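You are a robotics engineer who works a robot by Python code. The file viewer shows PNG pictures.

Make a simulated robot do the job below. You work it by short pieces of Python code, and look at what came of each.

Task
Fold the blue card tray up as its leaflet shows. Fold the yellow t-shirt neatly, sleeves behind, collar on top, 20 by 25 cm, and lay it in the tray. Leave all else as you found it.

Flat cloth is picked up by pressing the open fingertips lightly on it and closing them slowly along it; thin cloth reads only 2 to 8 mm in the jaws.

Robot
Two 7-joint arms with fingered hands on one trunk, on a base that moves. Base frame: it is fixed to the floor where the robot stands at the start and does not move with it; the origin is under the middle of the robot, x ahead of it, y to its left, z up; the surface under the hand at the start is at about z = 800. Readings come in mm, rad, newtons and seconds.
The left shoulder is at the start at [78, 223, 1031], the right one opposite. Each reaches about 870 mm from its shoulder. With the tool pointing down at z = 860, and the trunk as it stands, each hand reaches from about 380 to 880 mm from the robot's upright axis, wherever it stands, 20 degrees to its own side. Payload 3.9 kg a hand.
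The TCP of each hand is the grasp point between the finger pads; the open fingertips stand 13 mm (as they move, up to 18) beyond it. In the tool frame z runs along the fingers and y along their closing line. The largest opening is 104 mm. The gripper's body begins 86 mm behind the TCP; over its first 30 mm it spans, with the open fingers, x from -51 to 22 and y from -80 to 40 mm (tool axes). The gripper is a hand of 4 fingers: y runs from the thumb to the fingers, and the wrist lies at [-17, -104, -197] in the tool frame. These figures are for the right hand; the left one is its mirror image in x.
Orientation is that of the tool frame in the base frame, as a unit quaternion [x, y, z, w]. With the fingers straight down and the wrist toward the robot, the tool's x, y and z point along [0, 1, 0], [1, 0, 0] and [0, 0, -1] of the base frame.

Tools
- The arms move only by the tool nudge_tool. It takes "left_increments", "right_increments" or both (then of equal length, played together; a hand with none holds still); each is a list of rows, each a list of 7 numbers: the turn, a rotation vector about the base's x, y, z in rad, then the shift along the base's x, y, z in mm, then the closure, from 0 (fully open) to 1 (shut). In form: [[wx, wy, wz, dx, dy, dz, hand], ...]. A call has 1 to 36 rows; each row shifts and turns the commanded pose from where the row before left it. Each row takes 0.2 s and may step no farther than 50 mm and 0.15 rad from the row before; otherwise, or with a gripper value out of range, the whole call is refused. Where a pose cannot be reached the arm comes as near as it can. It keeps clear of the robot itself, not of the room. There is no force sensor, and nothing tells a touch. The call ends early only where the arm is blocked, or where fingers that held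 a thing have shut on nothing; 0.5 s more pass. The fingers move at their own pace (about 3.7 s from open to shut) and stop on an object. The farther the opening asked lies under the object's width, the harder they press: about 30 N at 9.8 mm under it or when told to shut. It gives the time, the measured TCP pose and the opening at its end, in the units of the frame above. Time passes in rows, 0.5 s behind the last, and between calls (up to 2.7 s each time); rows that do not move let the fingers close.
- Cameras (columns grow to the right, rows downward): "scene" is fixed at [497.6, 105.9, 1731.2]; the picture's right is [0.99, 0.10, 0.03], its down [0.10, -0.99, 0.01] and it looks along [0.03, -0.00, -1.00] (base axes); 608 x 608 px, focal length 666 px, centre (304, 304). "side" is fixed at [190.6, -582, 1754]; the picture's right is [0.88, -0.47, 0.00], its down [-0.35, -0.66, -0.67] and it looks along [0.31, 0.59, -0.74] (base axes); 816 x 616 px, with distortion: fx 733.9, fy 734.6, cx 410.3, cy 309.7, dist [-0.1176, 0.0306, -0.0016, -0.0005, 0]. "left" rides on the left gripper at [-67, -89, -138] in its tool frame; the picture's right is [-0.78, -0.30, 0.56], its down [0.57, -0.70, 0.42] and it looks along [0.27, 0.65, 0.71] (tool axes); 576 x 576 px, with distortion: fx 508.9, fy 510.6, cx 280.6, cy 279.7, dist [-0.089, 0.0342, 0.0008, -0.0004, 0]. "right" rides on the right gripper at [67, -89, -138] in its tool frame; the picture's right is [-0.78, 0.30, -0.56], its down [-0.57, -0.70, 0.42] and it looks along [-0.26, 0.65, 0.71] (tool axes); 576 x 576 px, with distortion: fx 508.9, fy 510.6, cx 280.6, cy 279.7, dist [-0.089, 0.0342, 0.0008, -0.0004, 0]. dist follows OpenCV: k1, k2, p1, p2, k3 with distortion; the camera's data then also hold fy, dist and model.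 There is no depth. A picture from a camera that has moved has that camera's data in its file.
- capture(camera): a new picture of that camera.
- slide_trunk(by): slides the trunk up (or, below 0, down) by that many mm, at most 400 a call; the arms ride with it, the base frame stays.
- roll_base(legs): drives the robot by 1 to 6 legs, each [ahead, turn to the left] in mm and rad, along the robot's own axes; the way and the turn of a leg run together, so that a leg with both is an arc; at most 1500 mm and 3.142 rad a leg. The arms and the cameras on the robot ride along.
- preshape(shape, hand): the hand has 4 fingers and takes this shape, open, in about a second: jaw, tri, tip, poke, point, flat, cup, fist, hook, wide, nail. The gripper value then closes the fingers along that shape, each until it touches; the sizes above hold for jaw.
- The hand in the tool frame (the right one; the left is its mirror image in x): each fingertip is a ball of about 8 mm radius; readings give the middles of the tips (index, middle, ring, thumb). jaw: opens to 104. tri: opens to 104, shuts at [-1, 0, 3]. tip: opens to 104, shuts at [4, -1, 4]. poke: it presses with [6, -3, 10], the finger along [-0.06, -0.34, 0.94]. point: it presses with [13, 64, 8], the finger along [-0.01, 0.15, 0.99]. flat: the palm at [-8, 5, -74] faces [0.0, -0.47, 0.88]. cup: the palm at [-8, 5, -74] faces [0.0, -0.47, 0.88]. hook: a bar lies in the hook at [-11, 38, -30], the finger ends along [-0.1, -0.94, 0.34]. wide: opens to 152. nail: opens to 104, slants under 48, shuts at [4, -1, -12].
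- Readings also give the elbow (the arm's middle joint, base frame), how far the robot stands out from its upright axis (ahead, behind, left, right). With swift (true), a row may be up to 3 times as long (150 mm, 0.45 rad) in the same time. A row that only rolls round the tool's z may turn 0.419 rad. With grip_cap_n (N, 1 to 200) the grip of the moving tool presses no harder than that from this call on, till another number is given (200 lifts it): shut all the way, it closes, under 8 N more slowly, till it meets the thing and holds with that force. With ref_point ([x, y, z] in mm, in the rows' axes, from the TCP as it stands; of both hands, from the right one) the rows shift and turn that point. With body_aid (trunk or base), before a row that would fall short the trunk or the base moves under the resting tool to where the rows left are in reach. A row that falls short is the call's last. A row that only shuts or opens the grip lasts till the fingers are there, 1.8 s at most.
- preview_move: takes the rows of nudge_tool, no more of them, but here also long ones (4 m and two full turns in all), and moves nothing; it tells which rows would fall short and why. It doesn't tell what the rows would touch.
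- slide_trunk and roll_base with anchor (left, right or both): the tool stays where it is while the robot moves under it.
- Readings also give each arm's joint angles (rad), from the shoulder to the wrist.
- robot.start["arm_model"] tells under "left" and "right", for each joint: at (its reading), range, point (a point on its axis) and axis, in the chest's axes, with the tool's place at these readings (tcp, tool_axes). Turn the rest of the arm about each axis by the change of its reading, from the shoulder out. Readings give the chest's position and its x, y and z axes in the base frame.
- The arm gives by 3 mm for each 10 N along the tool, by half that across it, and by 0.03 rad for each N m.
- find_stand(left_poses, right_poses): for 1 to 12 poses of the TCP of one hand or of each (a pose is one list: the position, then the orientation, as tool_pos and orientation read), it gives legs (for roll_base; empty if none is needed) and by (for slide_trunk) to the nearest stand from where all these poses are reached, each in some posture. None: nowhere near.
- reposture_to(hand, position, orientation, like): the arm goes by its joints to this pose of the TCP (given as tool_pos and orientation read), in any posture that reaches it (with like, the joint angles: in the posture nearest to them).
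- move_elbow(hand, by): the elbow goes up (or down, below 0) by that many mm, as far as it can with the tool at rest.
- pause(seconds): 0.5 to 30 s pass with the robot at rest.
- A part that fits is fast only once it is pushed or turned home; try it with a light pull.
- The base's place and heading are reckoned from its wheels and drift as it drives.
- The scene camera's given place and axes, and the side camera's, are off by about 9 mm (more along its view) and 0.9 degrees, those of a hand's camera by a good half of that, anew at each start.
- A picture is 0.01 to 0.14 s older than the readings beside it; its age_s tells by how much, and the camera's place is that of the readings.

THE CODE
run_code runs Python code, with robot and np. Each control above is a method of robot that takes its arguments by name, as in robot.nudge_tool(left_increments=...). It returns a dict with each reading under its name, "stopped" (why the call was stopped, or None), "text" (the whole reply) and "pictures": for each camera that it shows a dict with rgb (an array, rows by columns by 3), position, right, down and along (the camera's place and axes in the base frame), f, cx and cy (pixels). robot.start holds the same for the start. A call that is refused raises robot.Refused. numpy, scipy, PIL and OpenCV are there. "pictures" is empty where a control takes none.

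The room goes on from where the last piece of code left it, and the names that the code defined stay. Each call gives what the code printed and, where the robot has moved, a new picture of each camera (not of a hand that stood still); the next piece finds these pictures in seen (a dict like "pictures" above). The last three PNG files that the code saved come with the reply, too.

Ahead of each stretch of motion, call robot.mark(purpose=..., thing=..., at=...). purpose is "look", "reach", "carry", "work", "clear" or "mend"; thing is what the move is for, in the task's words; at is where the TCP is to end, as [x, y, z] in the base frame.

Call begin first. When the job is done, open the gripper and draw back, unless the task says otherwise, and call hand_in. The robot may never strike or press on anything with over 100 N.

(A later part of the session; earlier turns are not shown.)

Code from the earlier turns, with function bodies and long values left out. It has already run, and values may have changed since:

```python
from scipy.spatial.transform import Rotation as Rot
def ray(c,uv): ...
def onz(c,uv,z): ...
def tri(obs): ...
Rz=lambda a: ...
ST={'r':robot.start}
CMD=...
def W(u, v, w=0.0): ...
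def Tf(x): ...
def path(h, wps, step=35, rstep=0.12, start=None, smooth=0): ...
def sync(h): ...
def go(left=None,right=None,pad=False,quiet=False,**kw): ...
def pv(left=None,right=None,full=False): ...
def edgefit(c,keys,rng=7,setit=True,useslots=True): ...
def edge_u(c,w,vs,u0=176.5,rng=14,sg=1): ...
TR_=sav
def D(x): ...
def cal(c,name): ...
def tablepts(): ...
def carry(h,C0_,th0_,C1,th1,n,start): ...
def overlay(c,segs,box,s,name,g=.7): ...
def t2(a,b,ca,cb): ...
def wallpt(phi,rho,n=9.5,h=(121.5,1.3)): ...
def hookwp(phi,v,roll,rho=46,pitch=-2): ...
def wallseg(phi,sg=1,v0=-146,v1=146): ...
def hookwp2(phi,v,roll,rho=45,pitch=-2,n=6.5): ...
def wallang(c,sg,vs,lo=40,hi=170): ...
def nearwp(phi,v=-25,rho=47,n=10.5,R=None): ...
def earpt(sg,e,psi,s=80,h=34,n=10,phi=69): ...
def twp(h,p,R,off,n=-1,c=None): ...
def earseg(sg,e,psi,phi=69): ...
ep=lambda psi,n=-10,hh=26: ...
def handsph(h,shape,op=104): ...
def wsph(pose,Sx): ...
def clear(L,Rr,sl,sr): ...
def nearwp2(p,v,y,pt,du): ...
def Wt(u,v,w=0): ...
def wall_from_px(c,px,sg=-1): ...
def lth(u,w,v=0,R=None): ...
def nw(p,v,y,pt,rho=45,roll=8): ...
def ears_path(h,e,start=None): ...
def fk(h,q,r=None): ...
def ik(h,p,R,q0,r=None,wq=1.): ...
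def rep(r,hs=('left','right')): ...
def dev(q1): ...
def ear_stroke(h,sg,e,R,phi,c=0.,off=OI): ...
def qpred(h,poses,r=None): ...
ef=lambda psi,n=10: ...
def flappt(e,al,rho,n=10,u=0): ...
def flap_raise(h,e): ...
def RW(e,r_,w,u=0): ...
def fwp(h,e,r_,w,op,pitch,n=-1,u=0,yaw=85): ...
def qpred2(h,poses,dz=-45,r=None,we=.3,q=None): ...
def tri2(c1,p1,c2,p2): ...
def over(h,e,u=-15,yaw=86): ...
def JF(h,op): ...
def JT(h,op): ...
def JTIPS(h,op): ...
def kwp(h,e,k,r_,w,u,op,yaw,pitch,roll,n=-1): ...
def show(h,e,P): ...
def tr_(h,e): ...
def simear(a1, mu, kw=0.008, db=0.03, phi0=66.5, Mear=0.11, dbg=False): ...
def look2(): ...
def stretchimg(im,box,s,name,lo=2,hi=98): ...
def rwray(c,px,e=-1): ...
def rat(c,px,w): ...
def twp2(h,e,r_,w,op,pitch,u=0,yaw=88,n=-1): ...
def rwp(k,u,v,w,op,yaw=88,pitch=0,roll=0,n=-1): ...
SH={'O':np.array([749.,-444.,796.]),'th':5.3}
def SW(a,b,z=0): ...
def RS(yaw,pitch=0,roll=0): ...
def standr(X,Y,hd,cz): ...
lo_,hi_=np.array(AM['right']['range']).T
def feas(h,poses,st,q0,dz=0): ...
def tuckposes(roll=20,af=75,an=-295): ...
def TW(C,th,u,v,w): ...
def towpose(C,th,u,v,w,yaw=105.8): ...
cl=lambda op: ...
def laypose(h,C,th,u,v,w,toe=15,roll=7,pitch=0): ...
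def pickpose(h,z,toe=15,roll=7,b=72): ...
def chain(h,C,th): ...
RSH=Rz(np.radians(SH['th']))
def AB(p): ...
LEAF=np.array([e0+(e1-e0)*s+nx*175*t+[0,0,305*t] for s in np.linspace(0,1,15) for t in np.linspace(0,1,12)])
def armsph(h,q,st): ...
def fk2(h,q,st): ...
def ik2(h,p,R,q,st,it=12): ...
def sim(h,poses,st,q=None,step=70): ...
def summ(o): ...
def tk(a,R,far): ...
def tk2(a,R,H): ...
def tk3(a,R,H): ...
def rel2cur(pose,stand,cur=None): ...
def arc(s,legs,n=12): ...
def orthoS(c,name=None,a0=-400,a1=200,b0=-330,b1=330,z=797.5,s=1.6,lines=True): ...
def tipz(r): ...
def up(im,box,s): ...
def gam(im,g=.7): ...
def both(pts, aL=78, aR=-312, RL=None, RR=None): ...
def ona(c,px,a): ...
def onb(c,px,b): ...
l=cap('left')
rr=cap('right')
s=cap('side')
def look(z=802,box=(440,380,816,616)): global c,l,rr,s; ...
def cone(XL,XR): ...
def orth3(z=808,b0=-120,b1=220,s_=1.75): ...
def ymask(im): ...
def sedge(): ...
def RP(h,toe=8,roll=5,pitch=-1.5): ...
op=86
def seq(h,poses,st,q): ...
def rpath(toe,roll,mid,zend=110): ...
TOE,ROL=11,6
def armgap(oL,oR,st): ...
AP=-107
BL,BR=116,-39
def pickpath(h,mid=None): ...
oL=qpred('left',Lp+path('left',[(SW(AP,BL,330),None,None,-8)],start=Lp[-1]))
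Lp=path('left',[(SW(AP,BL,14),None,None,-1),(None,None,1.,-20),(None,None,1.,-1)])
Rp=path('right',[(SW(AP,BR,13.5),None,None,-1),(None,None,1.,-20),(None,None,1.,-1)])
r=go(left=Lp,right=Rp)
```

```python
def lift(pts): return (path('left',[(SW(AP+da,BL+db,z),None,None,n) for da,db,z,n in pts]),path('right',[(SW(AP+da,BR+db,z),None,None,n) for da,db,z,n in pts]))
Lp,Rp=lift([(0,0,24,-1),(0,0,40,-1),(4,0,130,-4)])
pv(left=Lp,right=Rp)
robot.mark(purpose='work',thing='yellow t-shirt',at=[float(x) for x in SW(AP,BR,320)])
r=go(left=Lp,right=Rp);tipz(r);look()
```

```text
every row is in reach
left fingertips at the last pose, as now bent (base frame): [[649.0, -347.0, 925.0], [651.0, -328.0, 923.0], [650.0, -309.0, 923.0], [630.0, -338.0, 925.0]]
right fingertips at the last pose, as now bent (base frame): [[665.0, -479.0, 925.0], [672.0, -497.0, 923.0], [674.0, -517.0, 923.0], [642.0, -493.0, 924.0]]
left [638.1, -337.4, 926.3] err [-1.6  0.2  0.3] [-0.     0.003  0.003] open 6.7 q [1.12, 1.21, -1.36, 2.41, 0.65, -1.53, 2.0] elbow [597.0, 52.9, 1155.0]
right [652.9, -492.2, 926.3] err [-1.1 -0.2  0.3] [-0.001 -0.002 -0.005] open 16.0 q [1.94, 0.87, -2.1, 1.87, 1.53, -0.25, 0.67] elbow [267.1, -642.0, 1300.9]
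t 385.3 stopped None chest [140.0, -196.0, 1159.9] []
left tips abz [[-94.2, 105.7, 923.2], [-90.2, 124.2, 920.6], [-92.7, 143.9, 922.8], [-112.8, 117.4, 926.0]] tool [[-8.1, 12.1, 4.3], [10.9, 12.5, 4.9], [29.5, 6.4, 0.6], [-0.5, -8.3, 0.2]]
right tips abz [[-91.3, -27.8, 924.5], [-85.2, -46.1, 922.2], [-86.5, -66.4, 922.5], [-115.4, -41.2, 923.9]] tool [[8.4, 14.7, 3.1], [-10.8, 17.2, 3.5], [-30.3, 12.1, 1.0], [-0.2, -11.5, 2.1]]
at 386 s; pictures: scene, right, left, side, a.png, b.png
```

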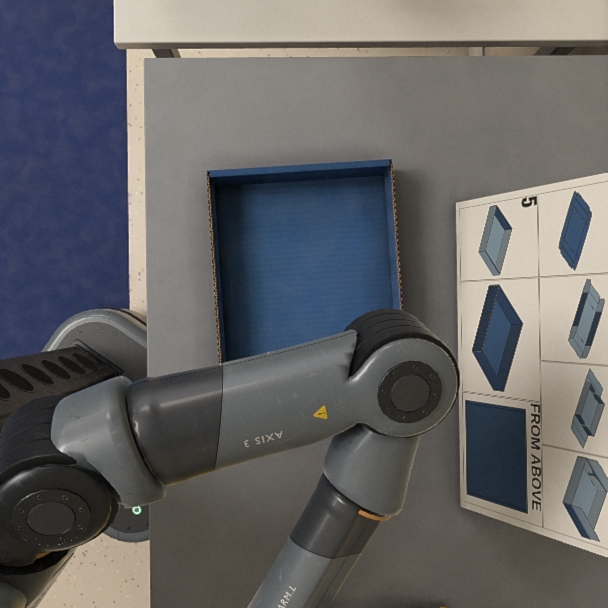

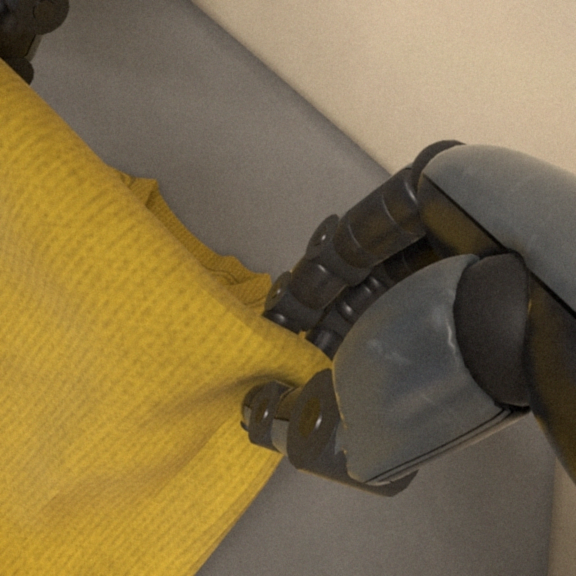

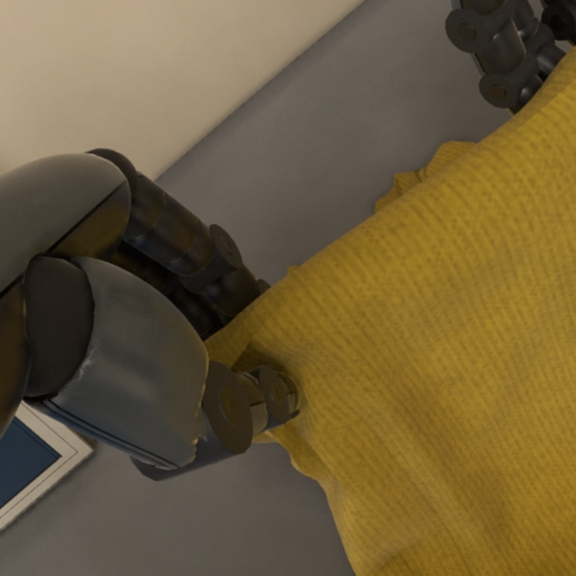

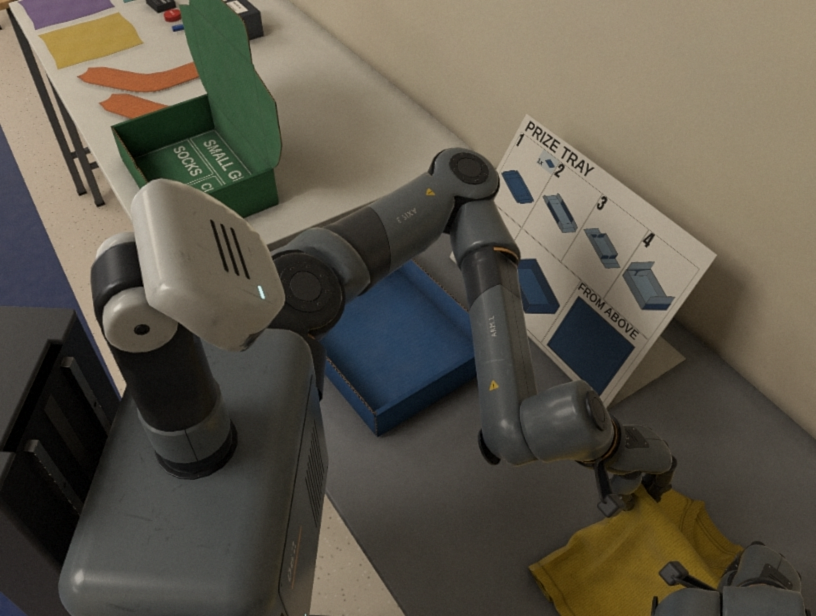

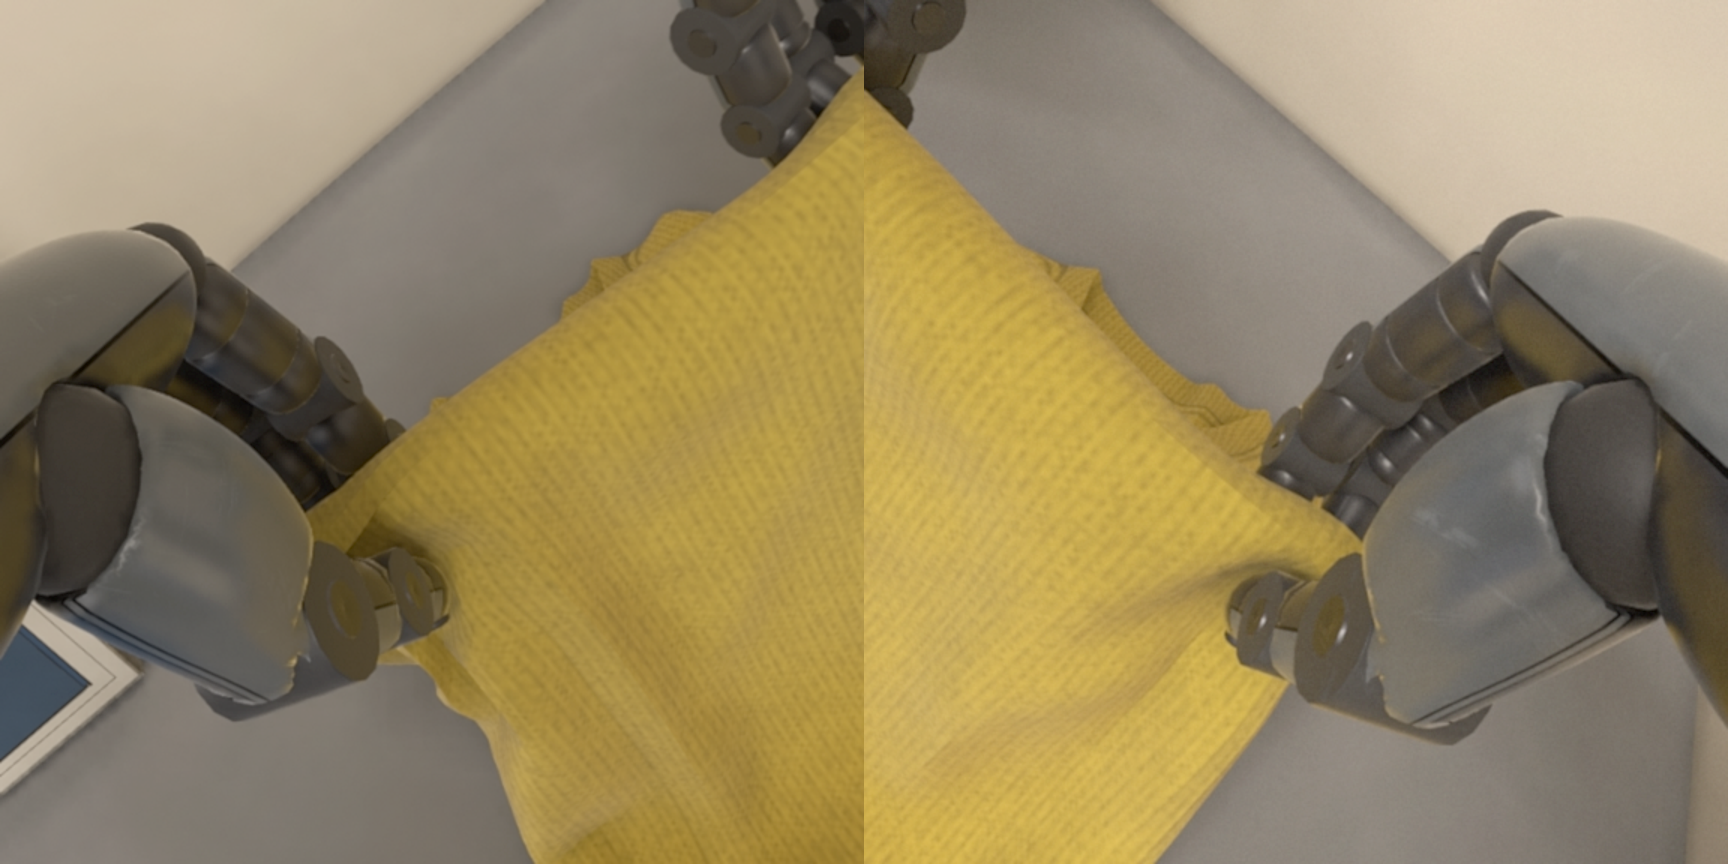

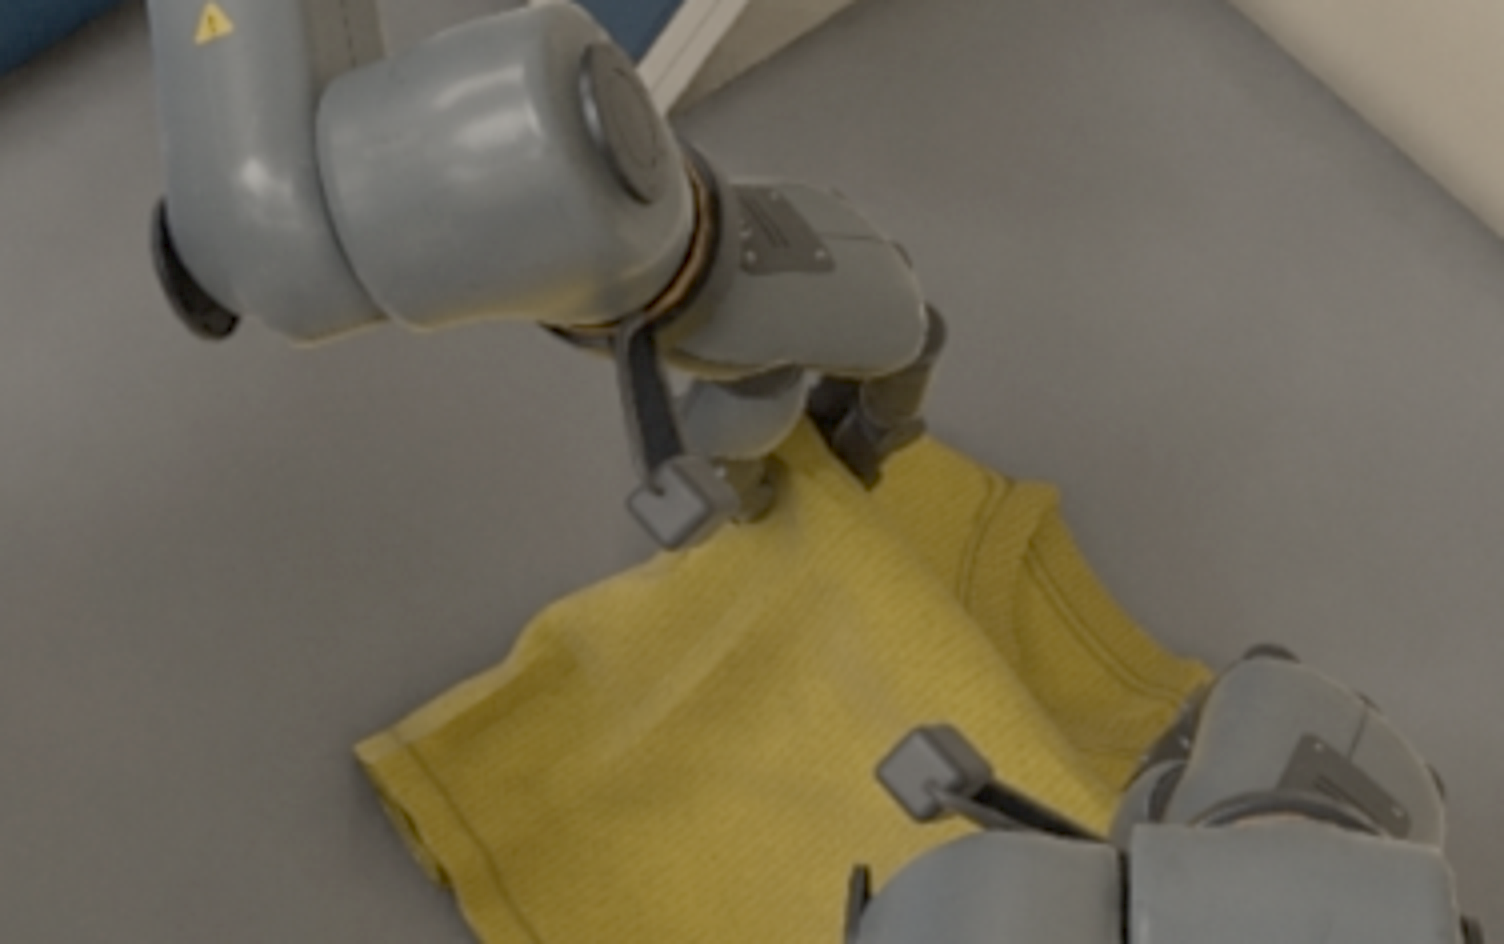

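```python
r=ST['r'];X0,Y0,H0=r['robot x, y, heading'];H0d=np.degrees(H0)
fw=np.array([np.cos(H0),np.sin(H0),0])
for px in((328,470),(316,560),(305,345),(300,335)):
    o,d=ray(s,[px]);d=np.atleast_2d(d)[0];t=(135-(o-[X0,Y0,0])@fw)/(d@fw);print(px,(o+d*t).round())
# rigid pair frame: centre, yaw
PC0=(CMD['left'][0]+CMD['right'][0])/2;OFF={h:(RSH.T@(CMD[h][0]-PC0),RSH.T@CMD[h][1]) for h in('left','right')}
def pair(p,yaw,pitch=0,dsp=0):
    R=Rz(np.radians(yaw))@Rot.from_euler('y',pitch,degrees=True).as_matrix()
    return {h:(np.asarray(p,float)+R@(OFF[h][0]+[0,dsp*(1 if h=='left' else -1),0]),R@OFF[h][1]) for h in OFF}
def ppath(wps,start=None):
    # wps: (centre,yaw,pitch,nrows)
    out={}
    for h in('left','right'):
        out[h]=path(h,[pair(p,y,pi)[h]+(None,-n) for p,y,pi,n in wps],start=None if start is None else start[h],rstep=.145)
    return out
def simq(h,poses,st,q):
    o=[]
    for p in poses: q,e=ik(h,p[0],p[1],q,st);o.append(np.r_[q,e])
    return np.array(o)
def marg(o):
    m=np.minimum(o[:,:7]-lo_,hi_-o[:,:7]);i=np.unravel_index(m.argmin(),m.shape)
    return 'err%3d m%.2f(j%d,row%d) q6max%5.2f'%(o[:,7].max(),m.min(),i[1]+1,i[0],o[:,5].max())
st0=standr(X0,Y0,H0d,1160)
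P1=ppath([(SW(AP+15,38,315),SH['th'],0,6)])
o1={h:simq(h,P1[h],st0,np.array(r[h+'_joint angles'])) for h in P1};print({h:marg(o1[h]) for h in o1})
yT=TR_['th']+90
for hd,back in((33,0),(42,0),(50,0),(58,0),(42,60),(50,60),(58,60)):
    st1=standr(X0-back*np.cos(np.radians(hd)),Y0-back*np.sin(np.radians(hd)),hd,1160)
    start={h:list(fk(h,o1[h][-1,:7],st1)[:2])+[1.] for h in o1}
    P2=ppath([(W(0,105,315),yT,0,5),(W(0,105,240),yT,0,2),(W(0,0,150),yT,0,3),(W(0,-95,30),yT,0,4),(W(0,-95,130),yT,0,2)],start)
    o2={h:simq(h,P2[h],st1,o1[h][-1,:7]) for h in P2}
    print(hd,back,'L',marg(o2['left']),'R',marg(o2['right']),'gap',min(armgap(o2['left'],o2['right'],st1)))
```

```text
(328, 470) [ 285. -220. 1111.]
(316, 560) [ 236. -303. 1114.]
(305, 345) [ 284. -222. 1311.]
(300, 335) [ 279. -230. 1334.]
{'left': 'err  0 m0.06(j4,row2) q6max-1.55', 'right': 'err  0 m0.55(j3,row0) q6max-0.34'}
33 0 L err  5 m0.00(j4,row6) q6max-1.75 R err  0 m0.61(j4,row16) q6max-0.52 gap 42
42 0 L err  0 m0.00(j6,row9) q6max-1.76 R err  0 m0.46(j4,row16) q6max-0.44 gap 47
50 0 L err  0 m0.00(j6,row15) q6max-1.76 R err  0 m0.35(j4,row16) q6max-0.38 gap 48
58 0 L err  0 m0.00(j6,row16) q6max-1.76 R err  0 m0.25(j4,row16) q6max-0.35 gap 49
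42 60 L err  0 m0.00(j6,row15) q6max-1.75 R err  0 m0.62(j5,row4) q6max-0.58 gap 47
50 60 L err  0 m0.00(j6,row16) q6max-1.74 R err  0 m0.60(j4,row16) q6max-0.50 gap 48
58 60 L err  0 m0.07(j6,row16) q6max-1.74 R err  0 m0.48(j4,row16) q6max-0.44 gap 49
at 386 s; pictures: none, as the robot has not moved
```

```python
for dz in(90,185):
    P1=ppath([(SW(AP+10,38,315-dz),SH['th'],0,3)]) if dz<180 else None
    q1={h:(simq(h,P1[h],st0,np.array(r[h+'_joint angles']))[-1,:7] if P1 else np.array(r[h+'_joint angles'])) for h in('left','right')}
    for hd,back in((33,0),(42,0),(50,0),(33,60),(42,60),(50,60)):
        st1=standr(X0-back*np.cos(np.radians(hd-45)),Y0-back*np.sin(np.radians(hd-45)),hd,1160+dz)
        start={h:list(fk(h,q1[h],st1)[:2])+[1.] for h in q1}
        P2=ppath([(W(0,105,315),yT,0,4),(W(0,105,240),yT,0,2),(W(0,0,150),yT,0,3),(W(0,-95,30),yT,0,4),(W(0,-95,130),yT,0,2)],start)
        o2={h:simq(h,P2[h],st1,q1[h]) for h in P2}
        print(dz,hd,back,'L',marg(o2['left']),'R',marg(o2['right']),'gap',min(armgap(o2['left'],o2['right'],st1)))
```

```text
90 33 0 L err  0 m0.00(j4,row2) q6max-1.68 R err  0 m0.69(j4,row15) q6max-0.45 gap 44
90 42 0 L err  0 m0.00(j6,row14) q6max-1.69 R err  0 m0.54(j4,row15) q6max-0.35 gap 47
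90 50 0 L err  0 m0.00(j6,row15) q6max-1.69 R err  0 m0.43(j4,row15) q6max-0.27 gap 48
90 33 60 L err  0 m0.00(j6,row15) q6max-1.70 R err  0 m0.67(j5,row3) q6max-0.62 gap 44
90 42 60 L err  0 m0.01(j6,row15) q6max-1.70 R err  0 m0.65(j5,row3) q6max-0.55 gap 47
90 50 60 L err  0 m0.07(j6,row15) q6max-1.70 R err  0 m0.63(j5,row12) q6max-0.47 gap 48
185 33 0 L err  0 m0.01(j6,row15) q6max-1.61 R err  0 m0.68(j3,row0) q6max-0.39 gap 44
185 42 0 L err  0 m0.05(j6,row15) q6max-1.61 R err  0 m0.65(j3,row0) q6max-0.35 gap 47
185 50 0 L err  0 m0.10(j6,row15) q6max-1.61 R err  0 m0.60(j4,row15) q6max-0.26 gap 48
185 33 60 L err  0 m0.07(j6,row15) q6max-1.62 R err  0 m0.69(j2,row5) q6max-0.43 gap 44
185 42 60 L err  0 m0.14(j6,row15) q6max-1.62 R err  0 m0.69(j3,row0) q6max-0.41 gap 47
185 50 60 L err  0 m0.19(j4,row0) q6max-1.58 R err  0 m0.65(j5,row12) q6max-0.39 gap 48
at 386 s; pictures: none, as the robot has not moved
```

```python
r=robot.slide_trunk(by=190);ST['r']=r
for h in('left','right'):
    print(h,np.round(np.array(r[h+'_tool_pos'])-CMD[h][0],1));sync(h)
rep(r);tipz(r);look(box=(440,300,816,616))
```

```text
left [ -1.2  -0.3 189.8]
right [-1.000e+00 -1.000e-01  1.891e+02]
left [638.5, -337.9, 1115.8] err [0. 0. 0.] [0. 0. 0.] open 6.7 q [1.11, 1.21, -1.36, 2.41, 0.64, -1.53, 2.0] elbow [597.1, 53.0, 1345.1]
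right [653.0, -492.1, 1115.1] err [0. 0. 0.] [0. 0. 0.] open 16.0 q [1.93, 0.87, -2.1, 1.86, 1.52, -0.25, 0.68] elbow [268.0, -641.8, 1489.9]
t 388.7 stopped None chest [140.3, -195.9, 1350.4] []
left tips abz [[-93.9, 105.2, 1112.7], [-89.9, 123.6, 1110.1], [-92.4, 143.4, 1112.3], [-112.5, 116.9, 1115.5]] tool [[-8.1, 12.1, 4.3], [10.9, 12.5, 4.9], [29.5, 6.4, 0.6], [-0.5, -8.3, 0.2]]
right tips abz [[-91.2, -27.7, 1113.3], [-85.1, -45.9, 1111.0], [-86.4, -66.2, 1111.3], [-115.3, -41.2, 1112.7]] tool [[8.4, 14.7, 3.1], [-10.8, 17.2, 3.5], [-30.3, 12.1, 1.0], [-0.2, -11.5, 2.1]]
at 389 s; pictures: scene, right, left, side, a.png, b.png
```

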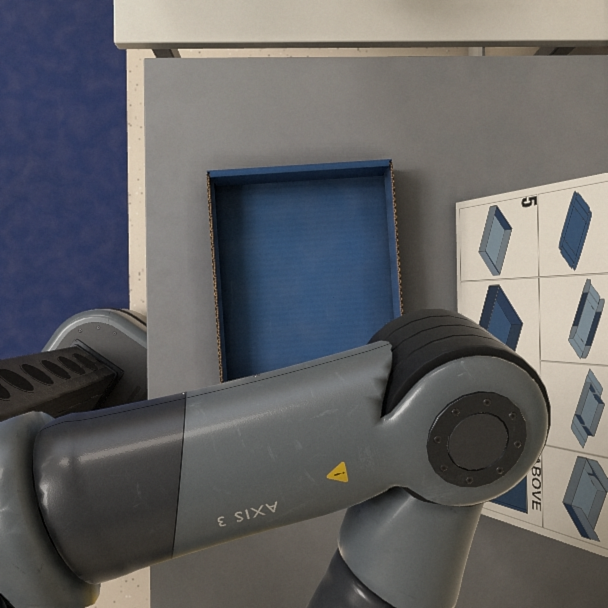

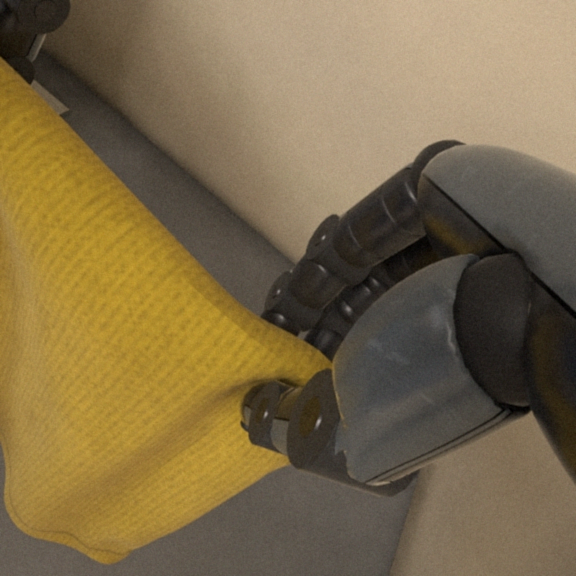

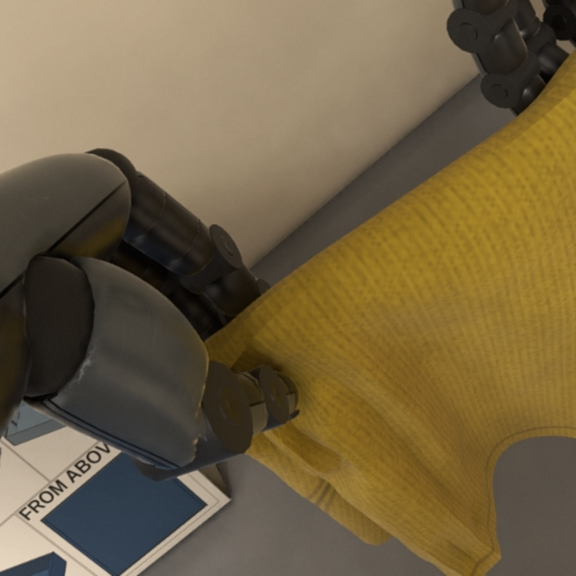

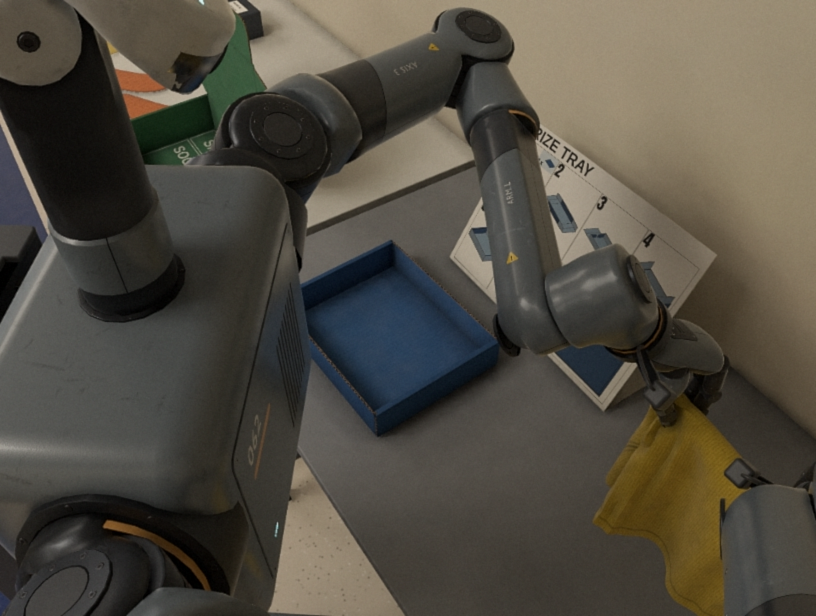

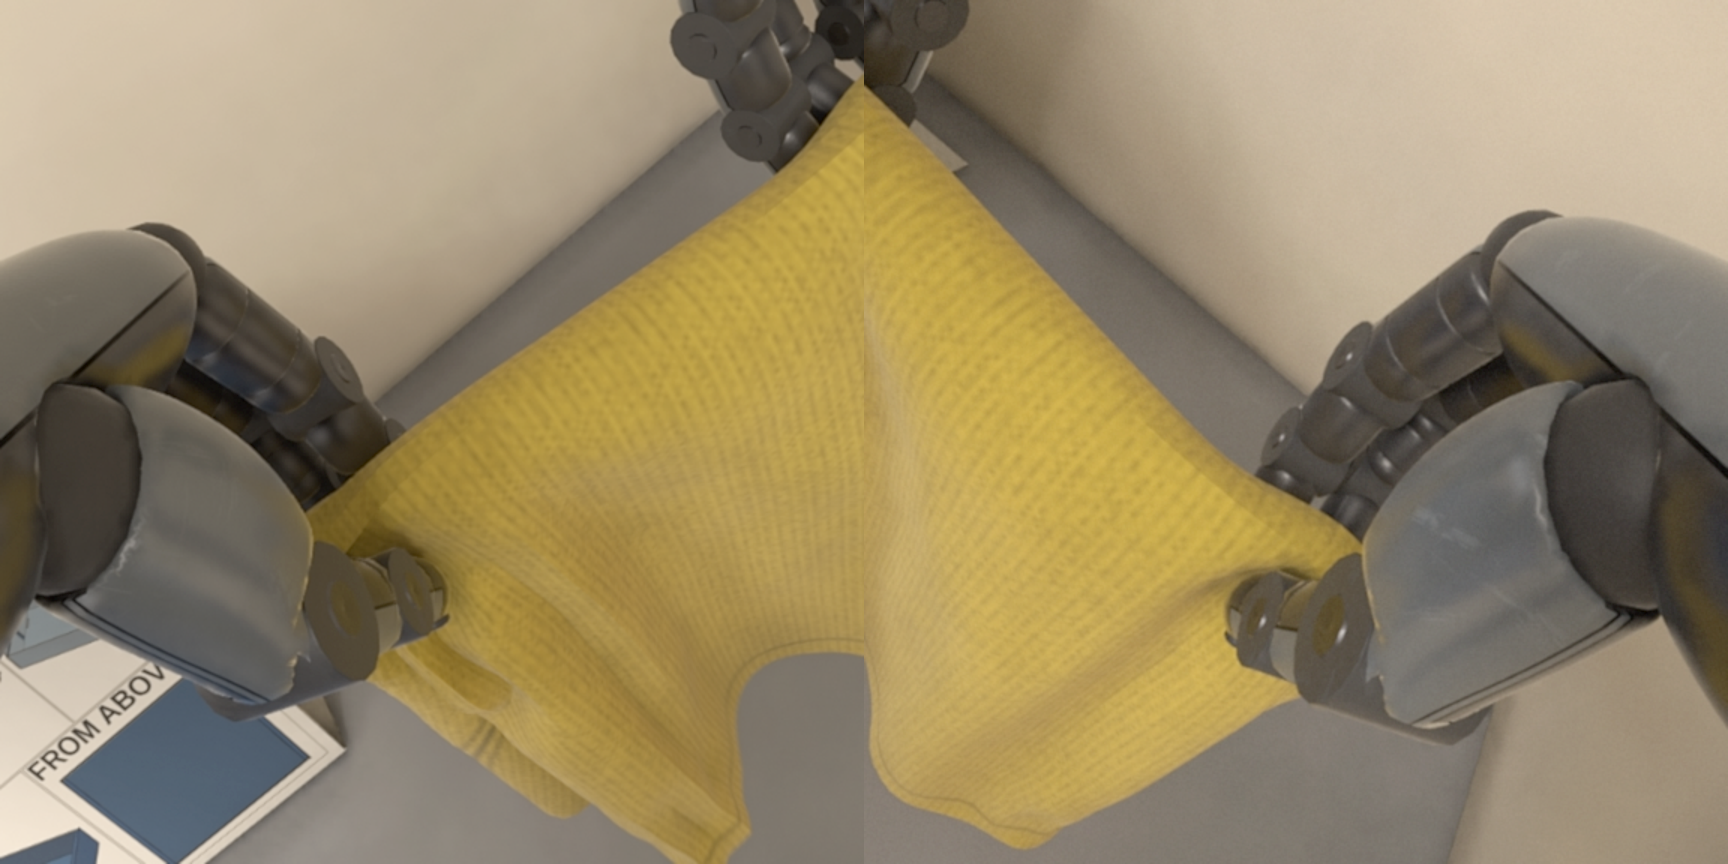

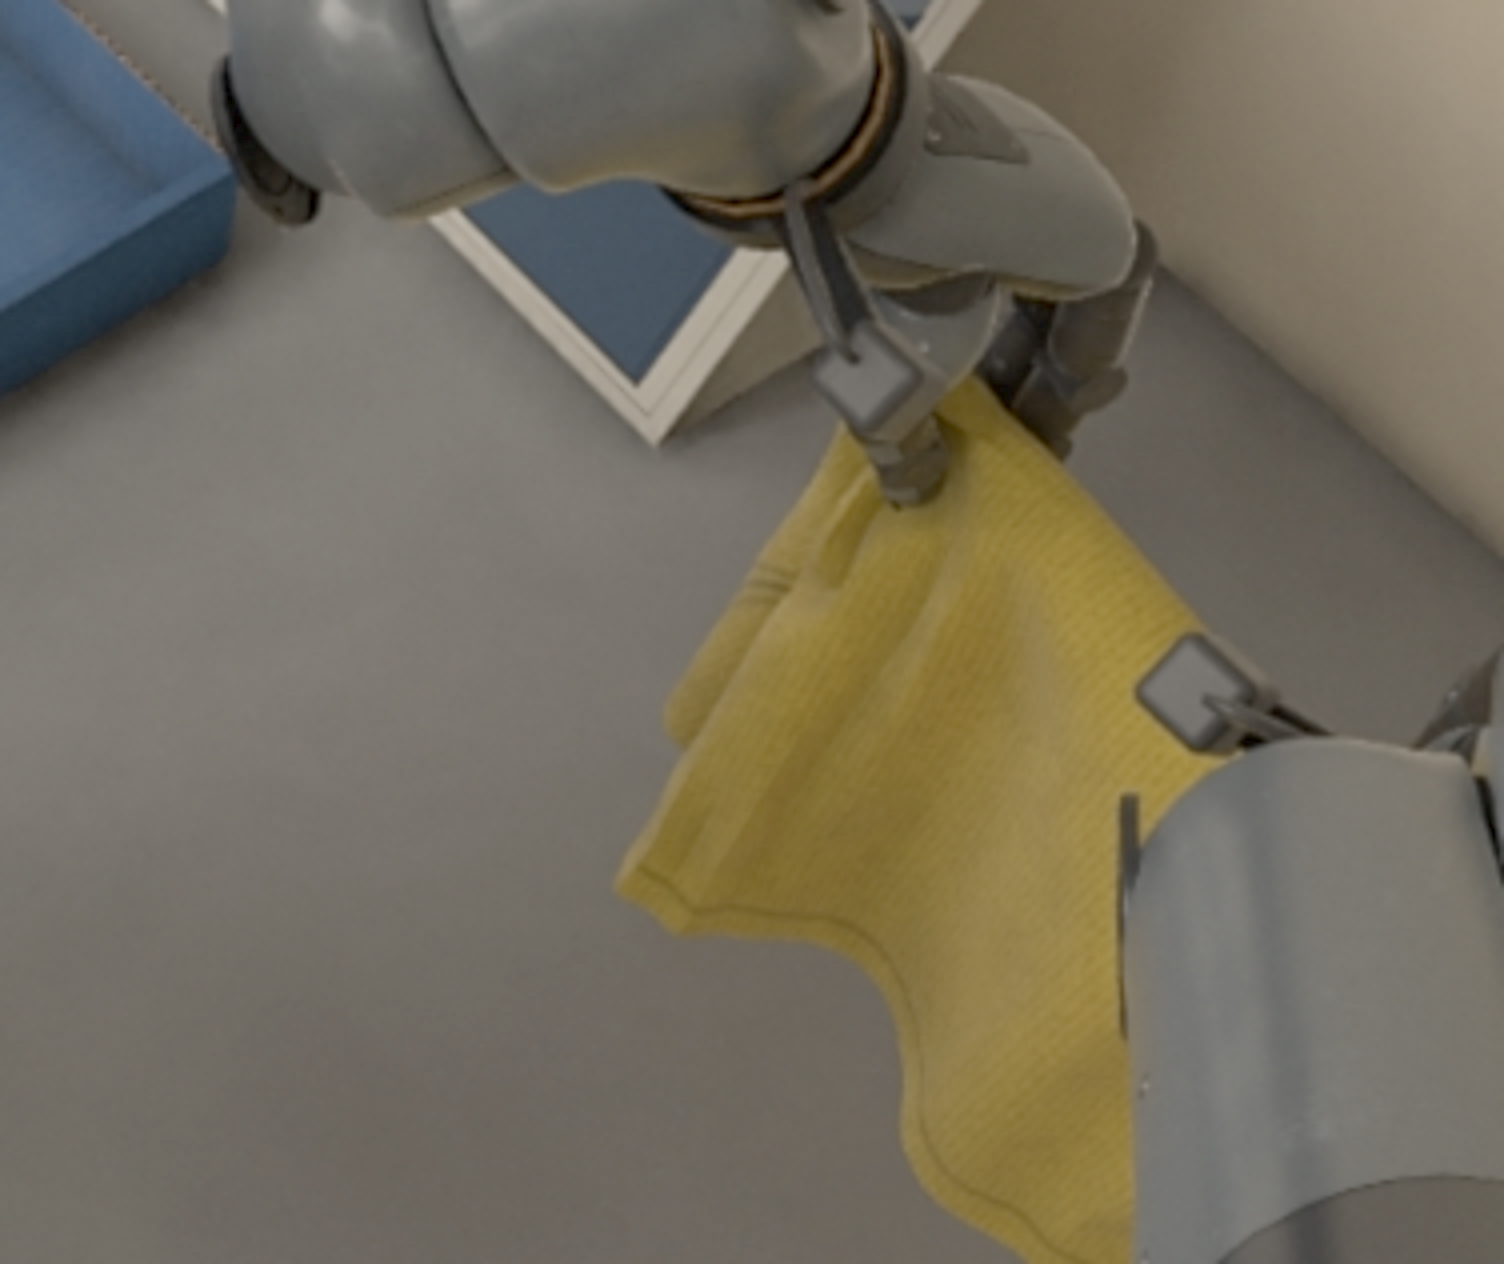

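```python
def T2(*a):
    x=tri(list(a));return (AB(x[0]).round().tolist(),np.round(x[1],1)) if isinstance(x,tuple) else AB(x).round().tolist()
print('hem kink L',T2((s,(610,533)),(l,(499,554))))
print('shoulder L',T2((s,(608,484)),(l,(380,543))))
print('seam L',T2((s,(632,446)),(l,(320,495))))
print('hem L corner',onb(s,[(594,521)],140).round(),'hem on z=95',AB(onz(l,[(492,470),(520,440),(575,435)],796+95)).round().tolist(),AB(onz(rr,[(5,480),(15,520),(60,540),(108,564),(135,550)],796+100)).round().tolist())
print(AB(onz(s,[(594,521),(610,533),(645,535),(665,560),(666,590),(697,615)],796+100)).round().tolist())
```

```text
hem kink L ([-160.0, 102.0, 121.0], array([0.4, 0.4]))
shoulder L ([-114.0, 156.0, 117.0], array([1.3, 1.3]))
seam L ([-99.0, 153.0, 200.0], array([0.1, 0.1]))
hem L corner [[-138.  140.   64.]] hem on z=95 [[-116.0, 73.0, 95.0], [-113.0, 46.0, 95.0], [-131.0, 18.0, 95.0]] [[-136.0, 26.0, 100.0], [-150.0, 6.0, 100.0], [-143.0, -23.0, 100.0], [-138.0, -55.0, 100.0], [-122.0, -65.0, 100.0]]
[[-156.0, 131.0, 100.0], [-150.0, 107.0, 100.0], [-115.0, 79.0, 100.0], [-118.0, 41.0, 100.0], [-145.0, 12.0, 100.0], [-136.0, -31.0, 100.0]]
at 389 s; pictures: none, as the robot has not moved
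```

```python
LEG=[[-70,1.34]]
cur=ST['r']['robot x, y, heading'];A_=arc(cur,LEG)
shirtpts=np.array([SW(a,b,z) for a in(-160,-70) for b in(-80,40,160) for z in(75,150,300)])
for x,y,hd in A_[[1,3,5,7,9,11]]:
    M=Rz(hd-cur[2]);P=(shirtpts-[cur[0],cur[1],0])@M.T+[x,y,0];st=standr(x,y,np.degrees(hd),1350)
    Sx=np.vstack([armsph(h,ST['r'][h+'_joint angles'],st) for h in('left','right')])
    print(round(np.degrees(hd)),'shirt-leaf',np.linalg.norm(P[:,None]-LEAF[None],axis=2).min().round(),'arm-leaf',(np.linalg.norm(Sx[:,None,:3]-LEAF[None],axis=2)-Sx[:,3:]).min().round(),'ymax',(Sx[:,1]+Sx[:,3]).max().round(),'centre',P.mean(0).round())
robot.mark(purpose='carry',thing='yellow t-shirt',at=[float(x) for x in W(77,105,315)])
r=robot.roll_base(legs=LEG);ST['r']=r;sync('left');sync('right');rep(r);print(r['robot x, y, heading']);look(box=(240,140,616,460))
```

```text
-18 shirt-leaf 118.0 arm-leaf 216.0 ymax 210.0 centre [ 660. -295.  971.]
-5 shirt-leaf 89.0 arm-leaf 173.0 ymax 291.0 centre [ 658. -173.  971.]
8 shirt-leaf 46.0 arm-leaf 154.0 ymax 348.0 centre [630. -55. 971.]
21 shirt-leaf 73.0 arm-leaf 185.0 ymax 379.0 centre [575.  54. 971.]
34 shirt-leaf 127.0 arm-leaf 241.0 ymax 382.0 centre [498. 149. 971.]
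46 shirt-leaf 206.0 arm-leaf 322.0 ymax 357.0 centre [402. 224. 971.]
left [330.2, 245.5, 1116.9] err [0. 0. 0.] [0. 0. 0.] open 6.3 q [1.11, 1.21, -1.36, 2.41, 0.64, -1.53, 2.0] elbow [-59.0, 299.0, 1345.1]
right [483.6, 222.1, 1115.4] err [0. 0. 0.] [0. 0. 0.] open 14.8 q [1.93, 0.87, -2.11, 1.87, 1.52, -0.25, 0.68] elbow [537.1, -187.0, 1489.9]
t 393.0 stopped None chest [73.9, -204.8, 1350.4] []
[72.6, -205.4, 0.803]
at 394 s; pictures: scene, right, left, side, a.png, b.png
```

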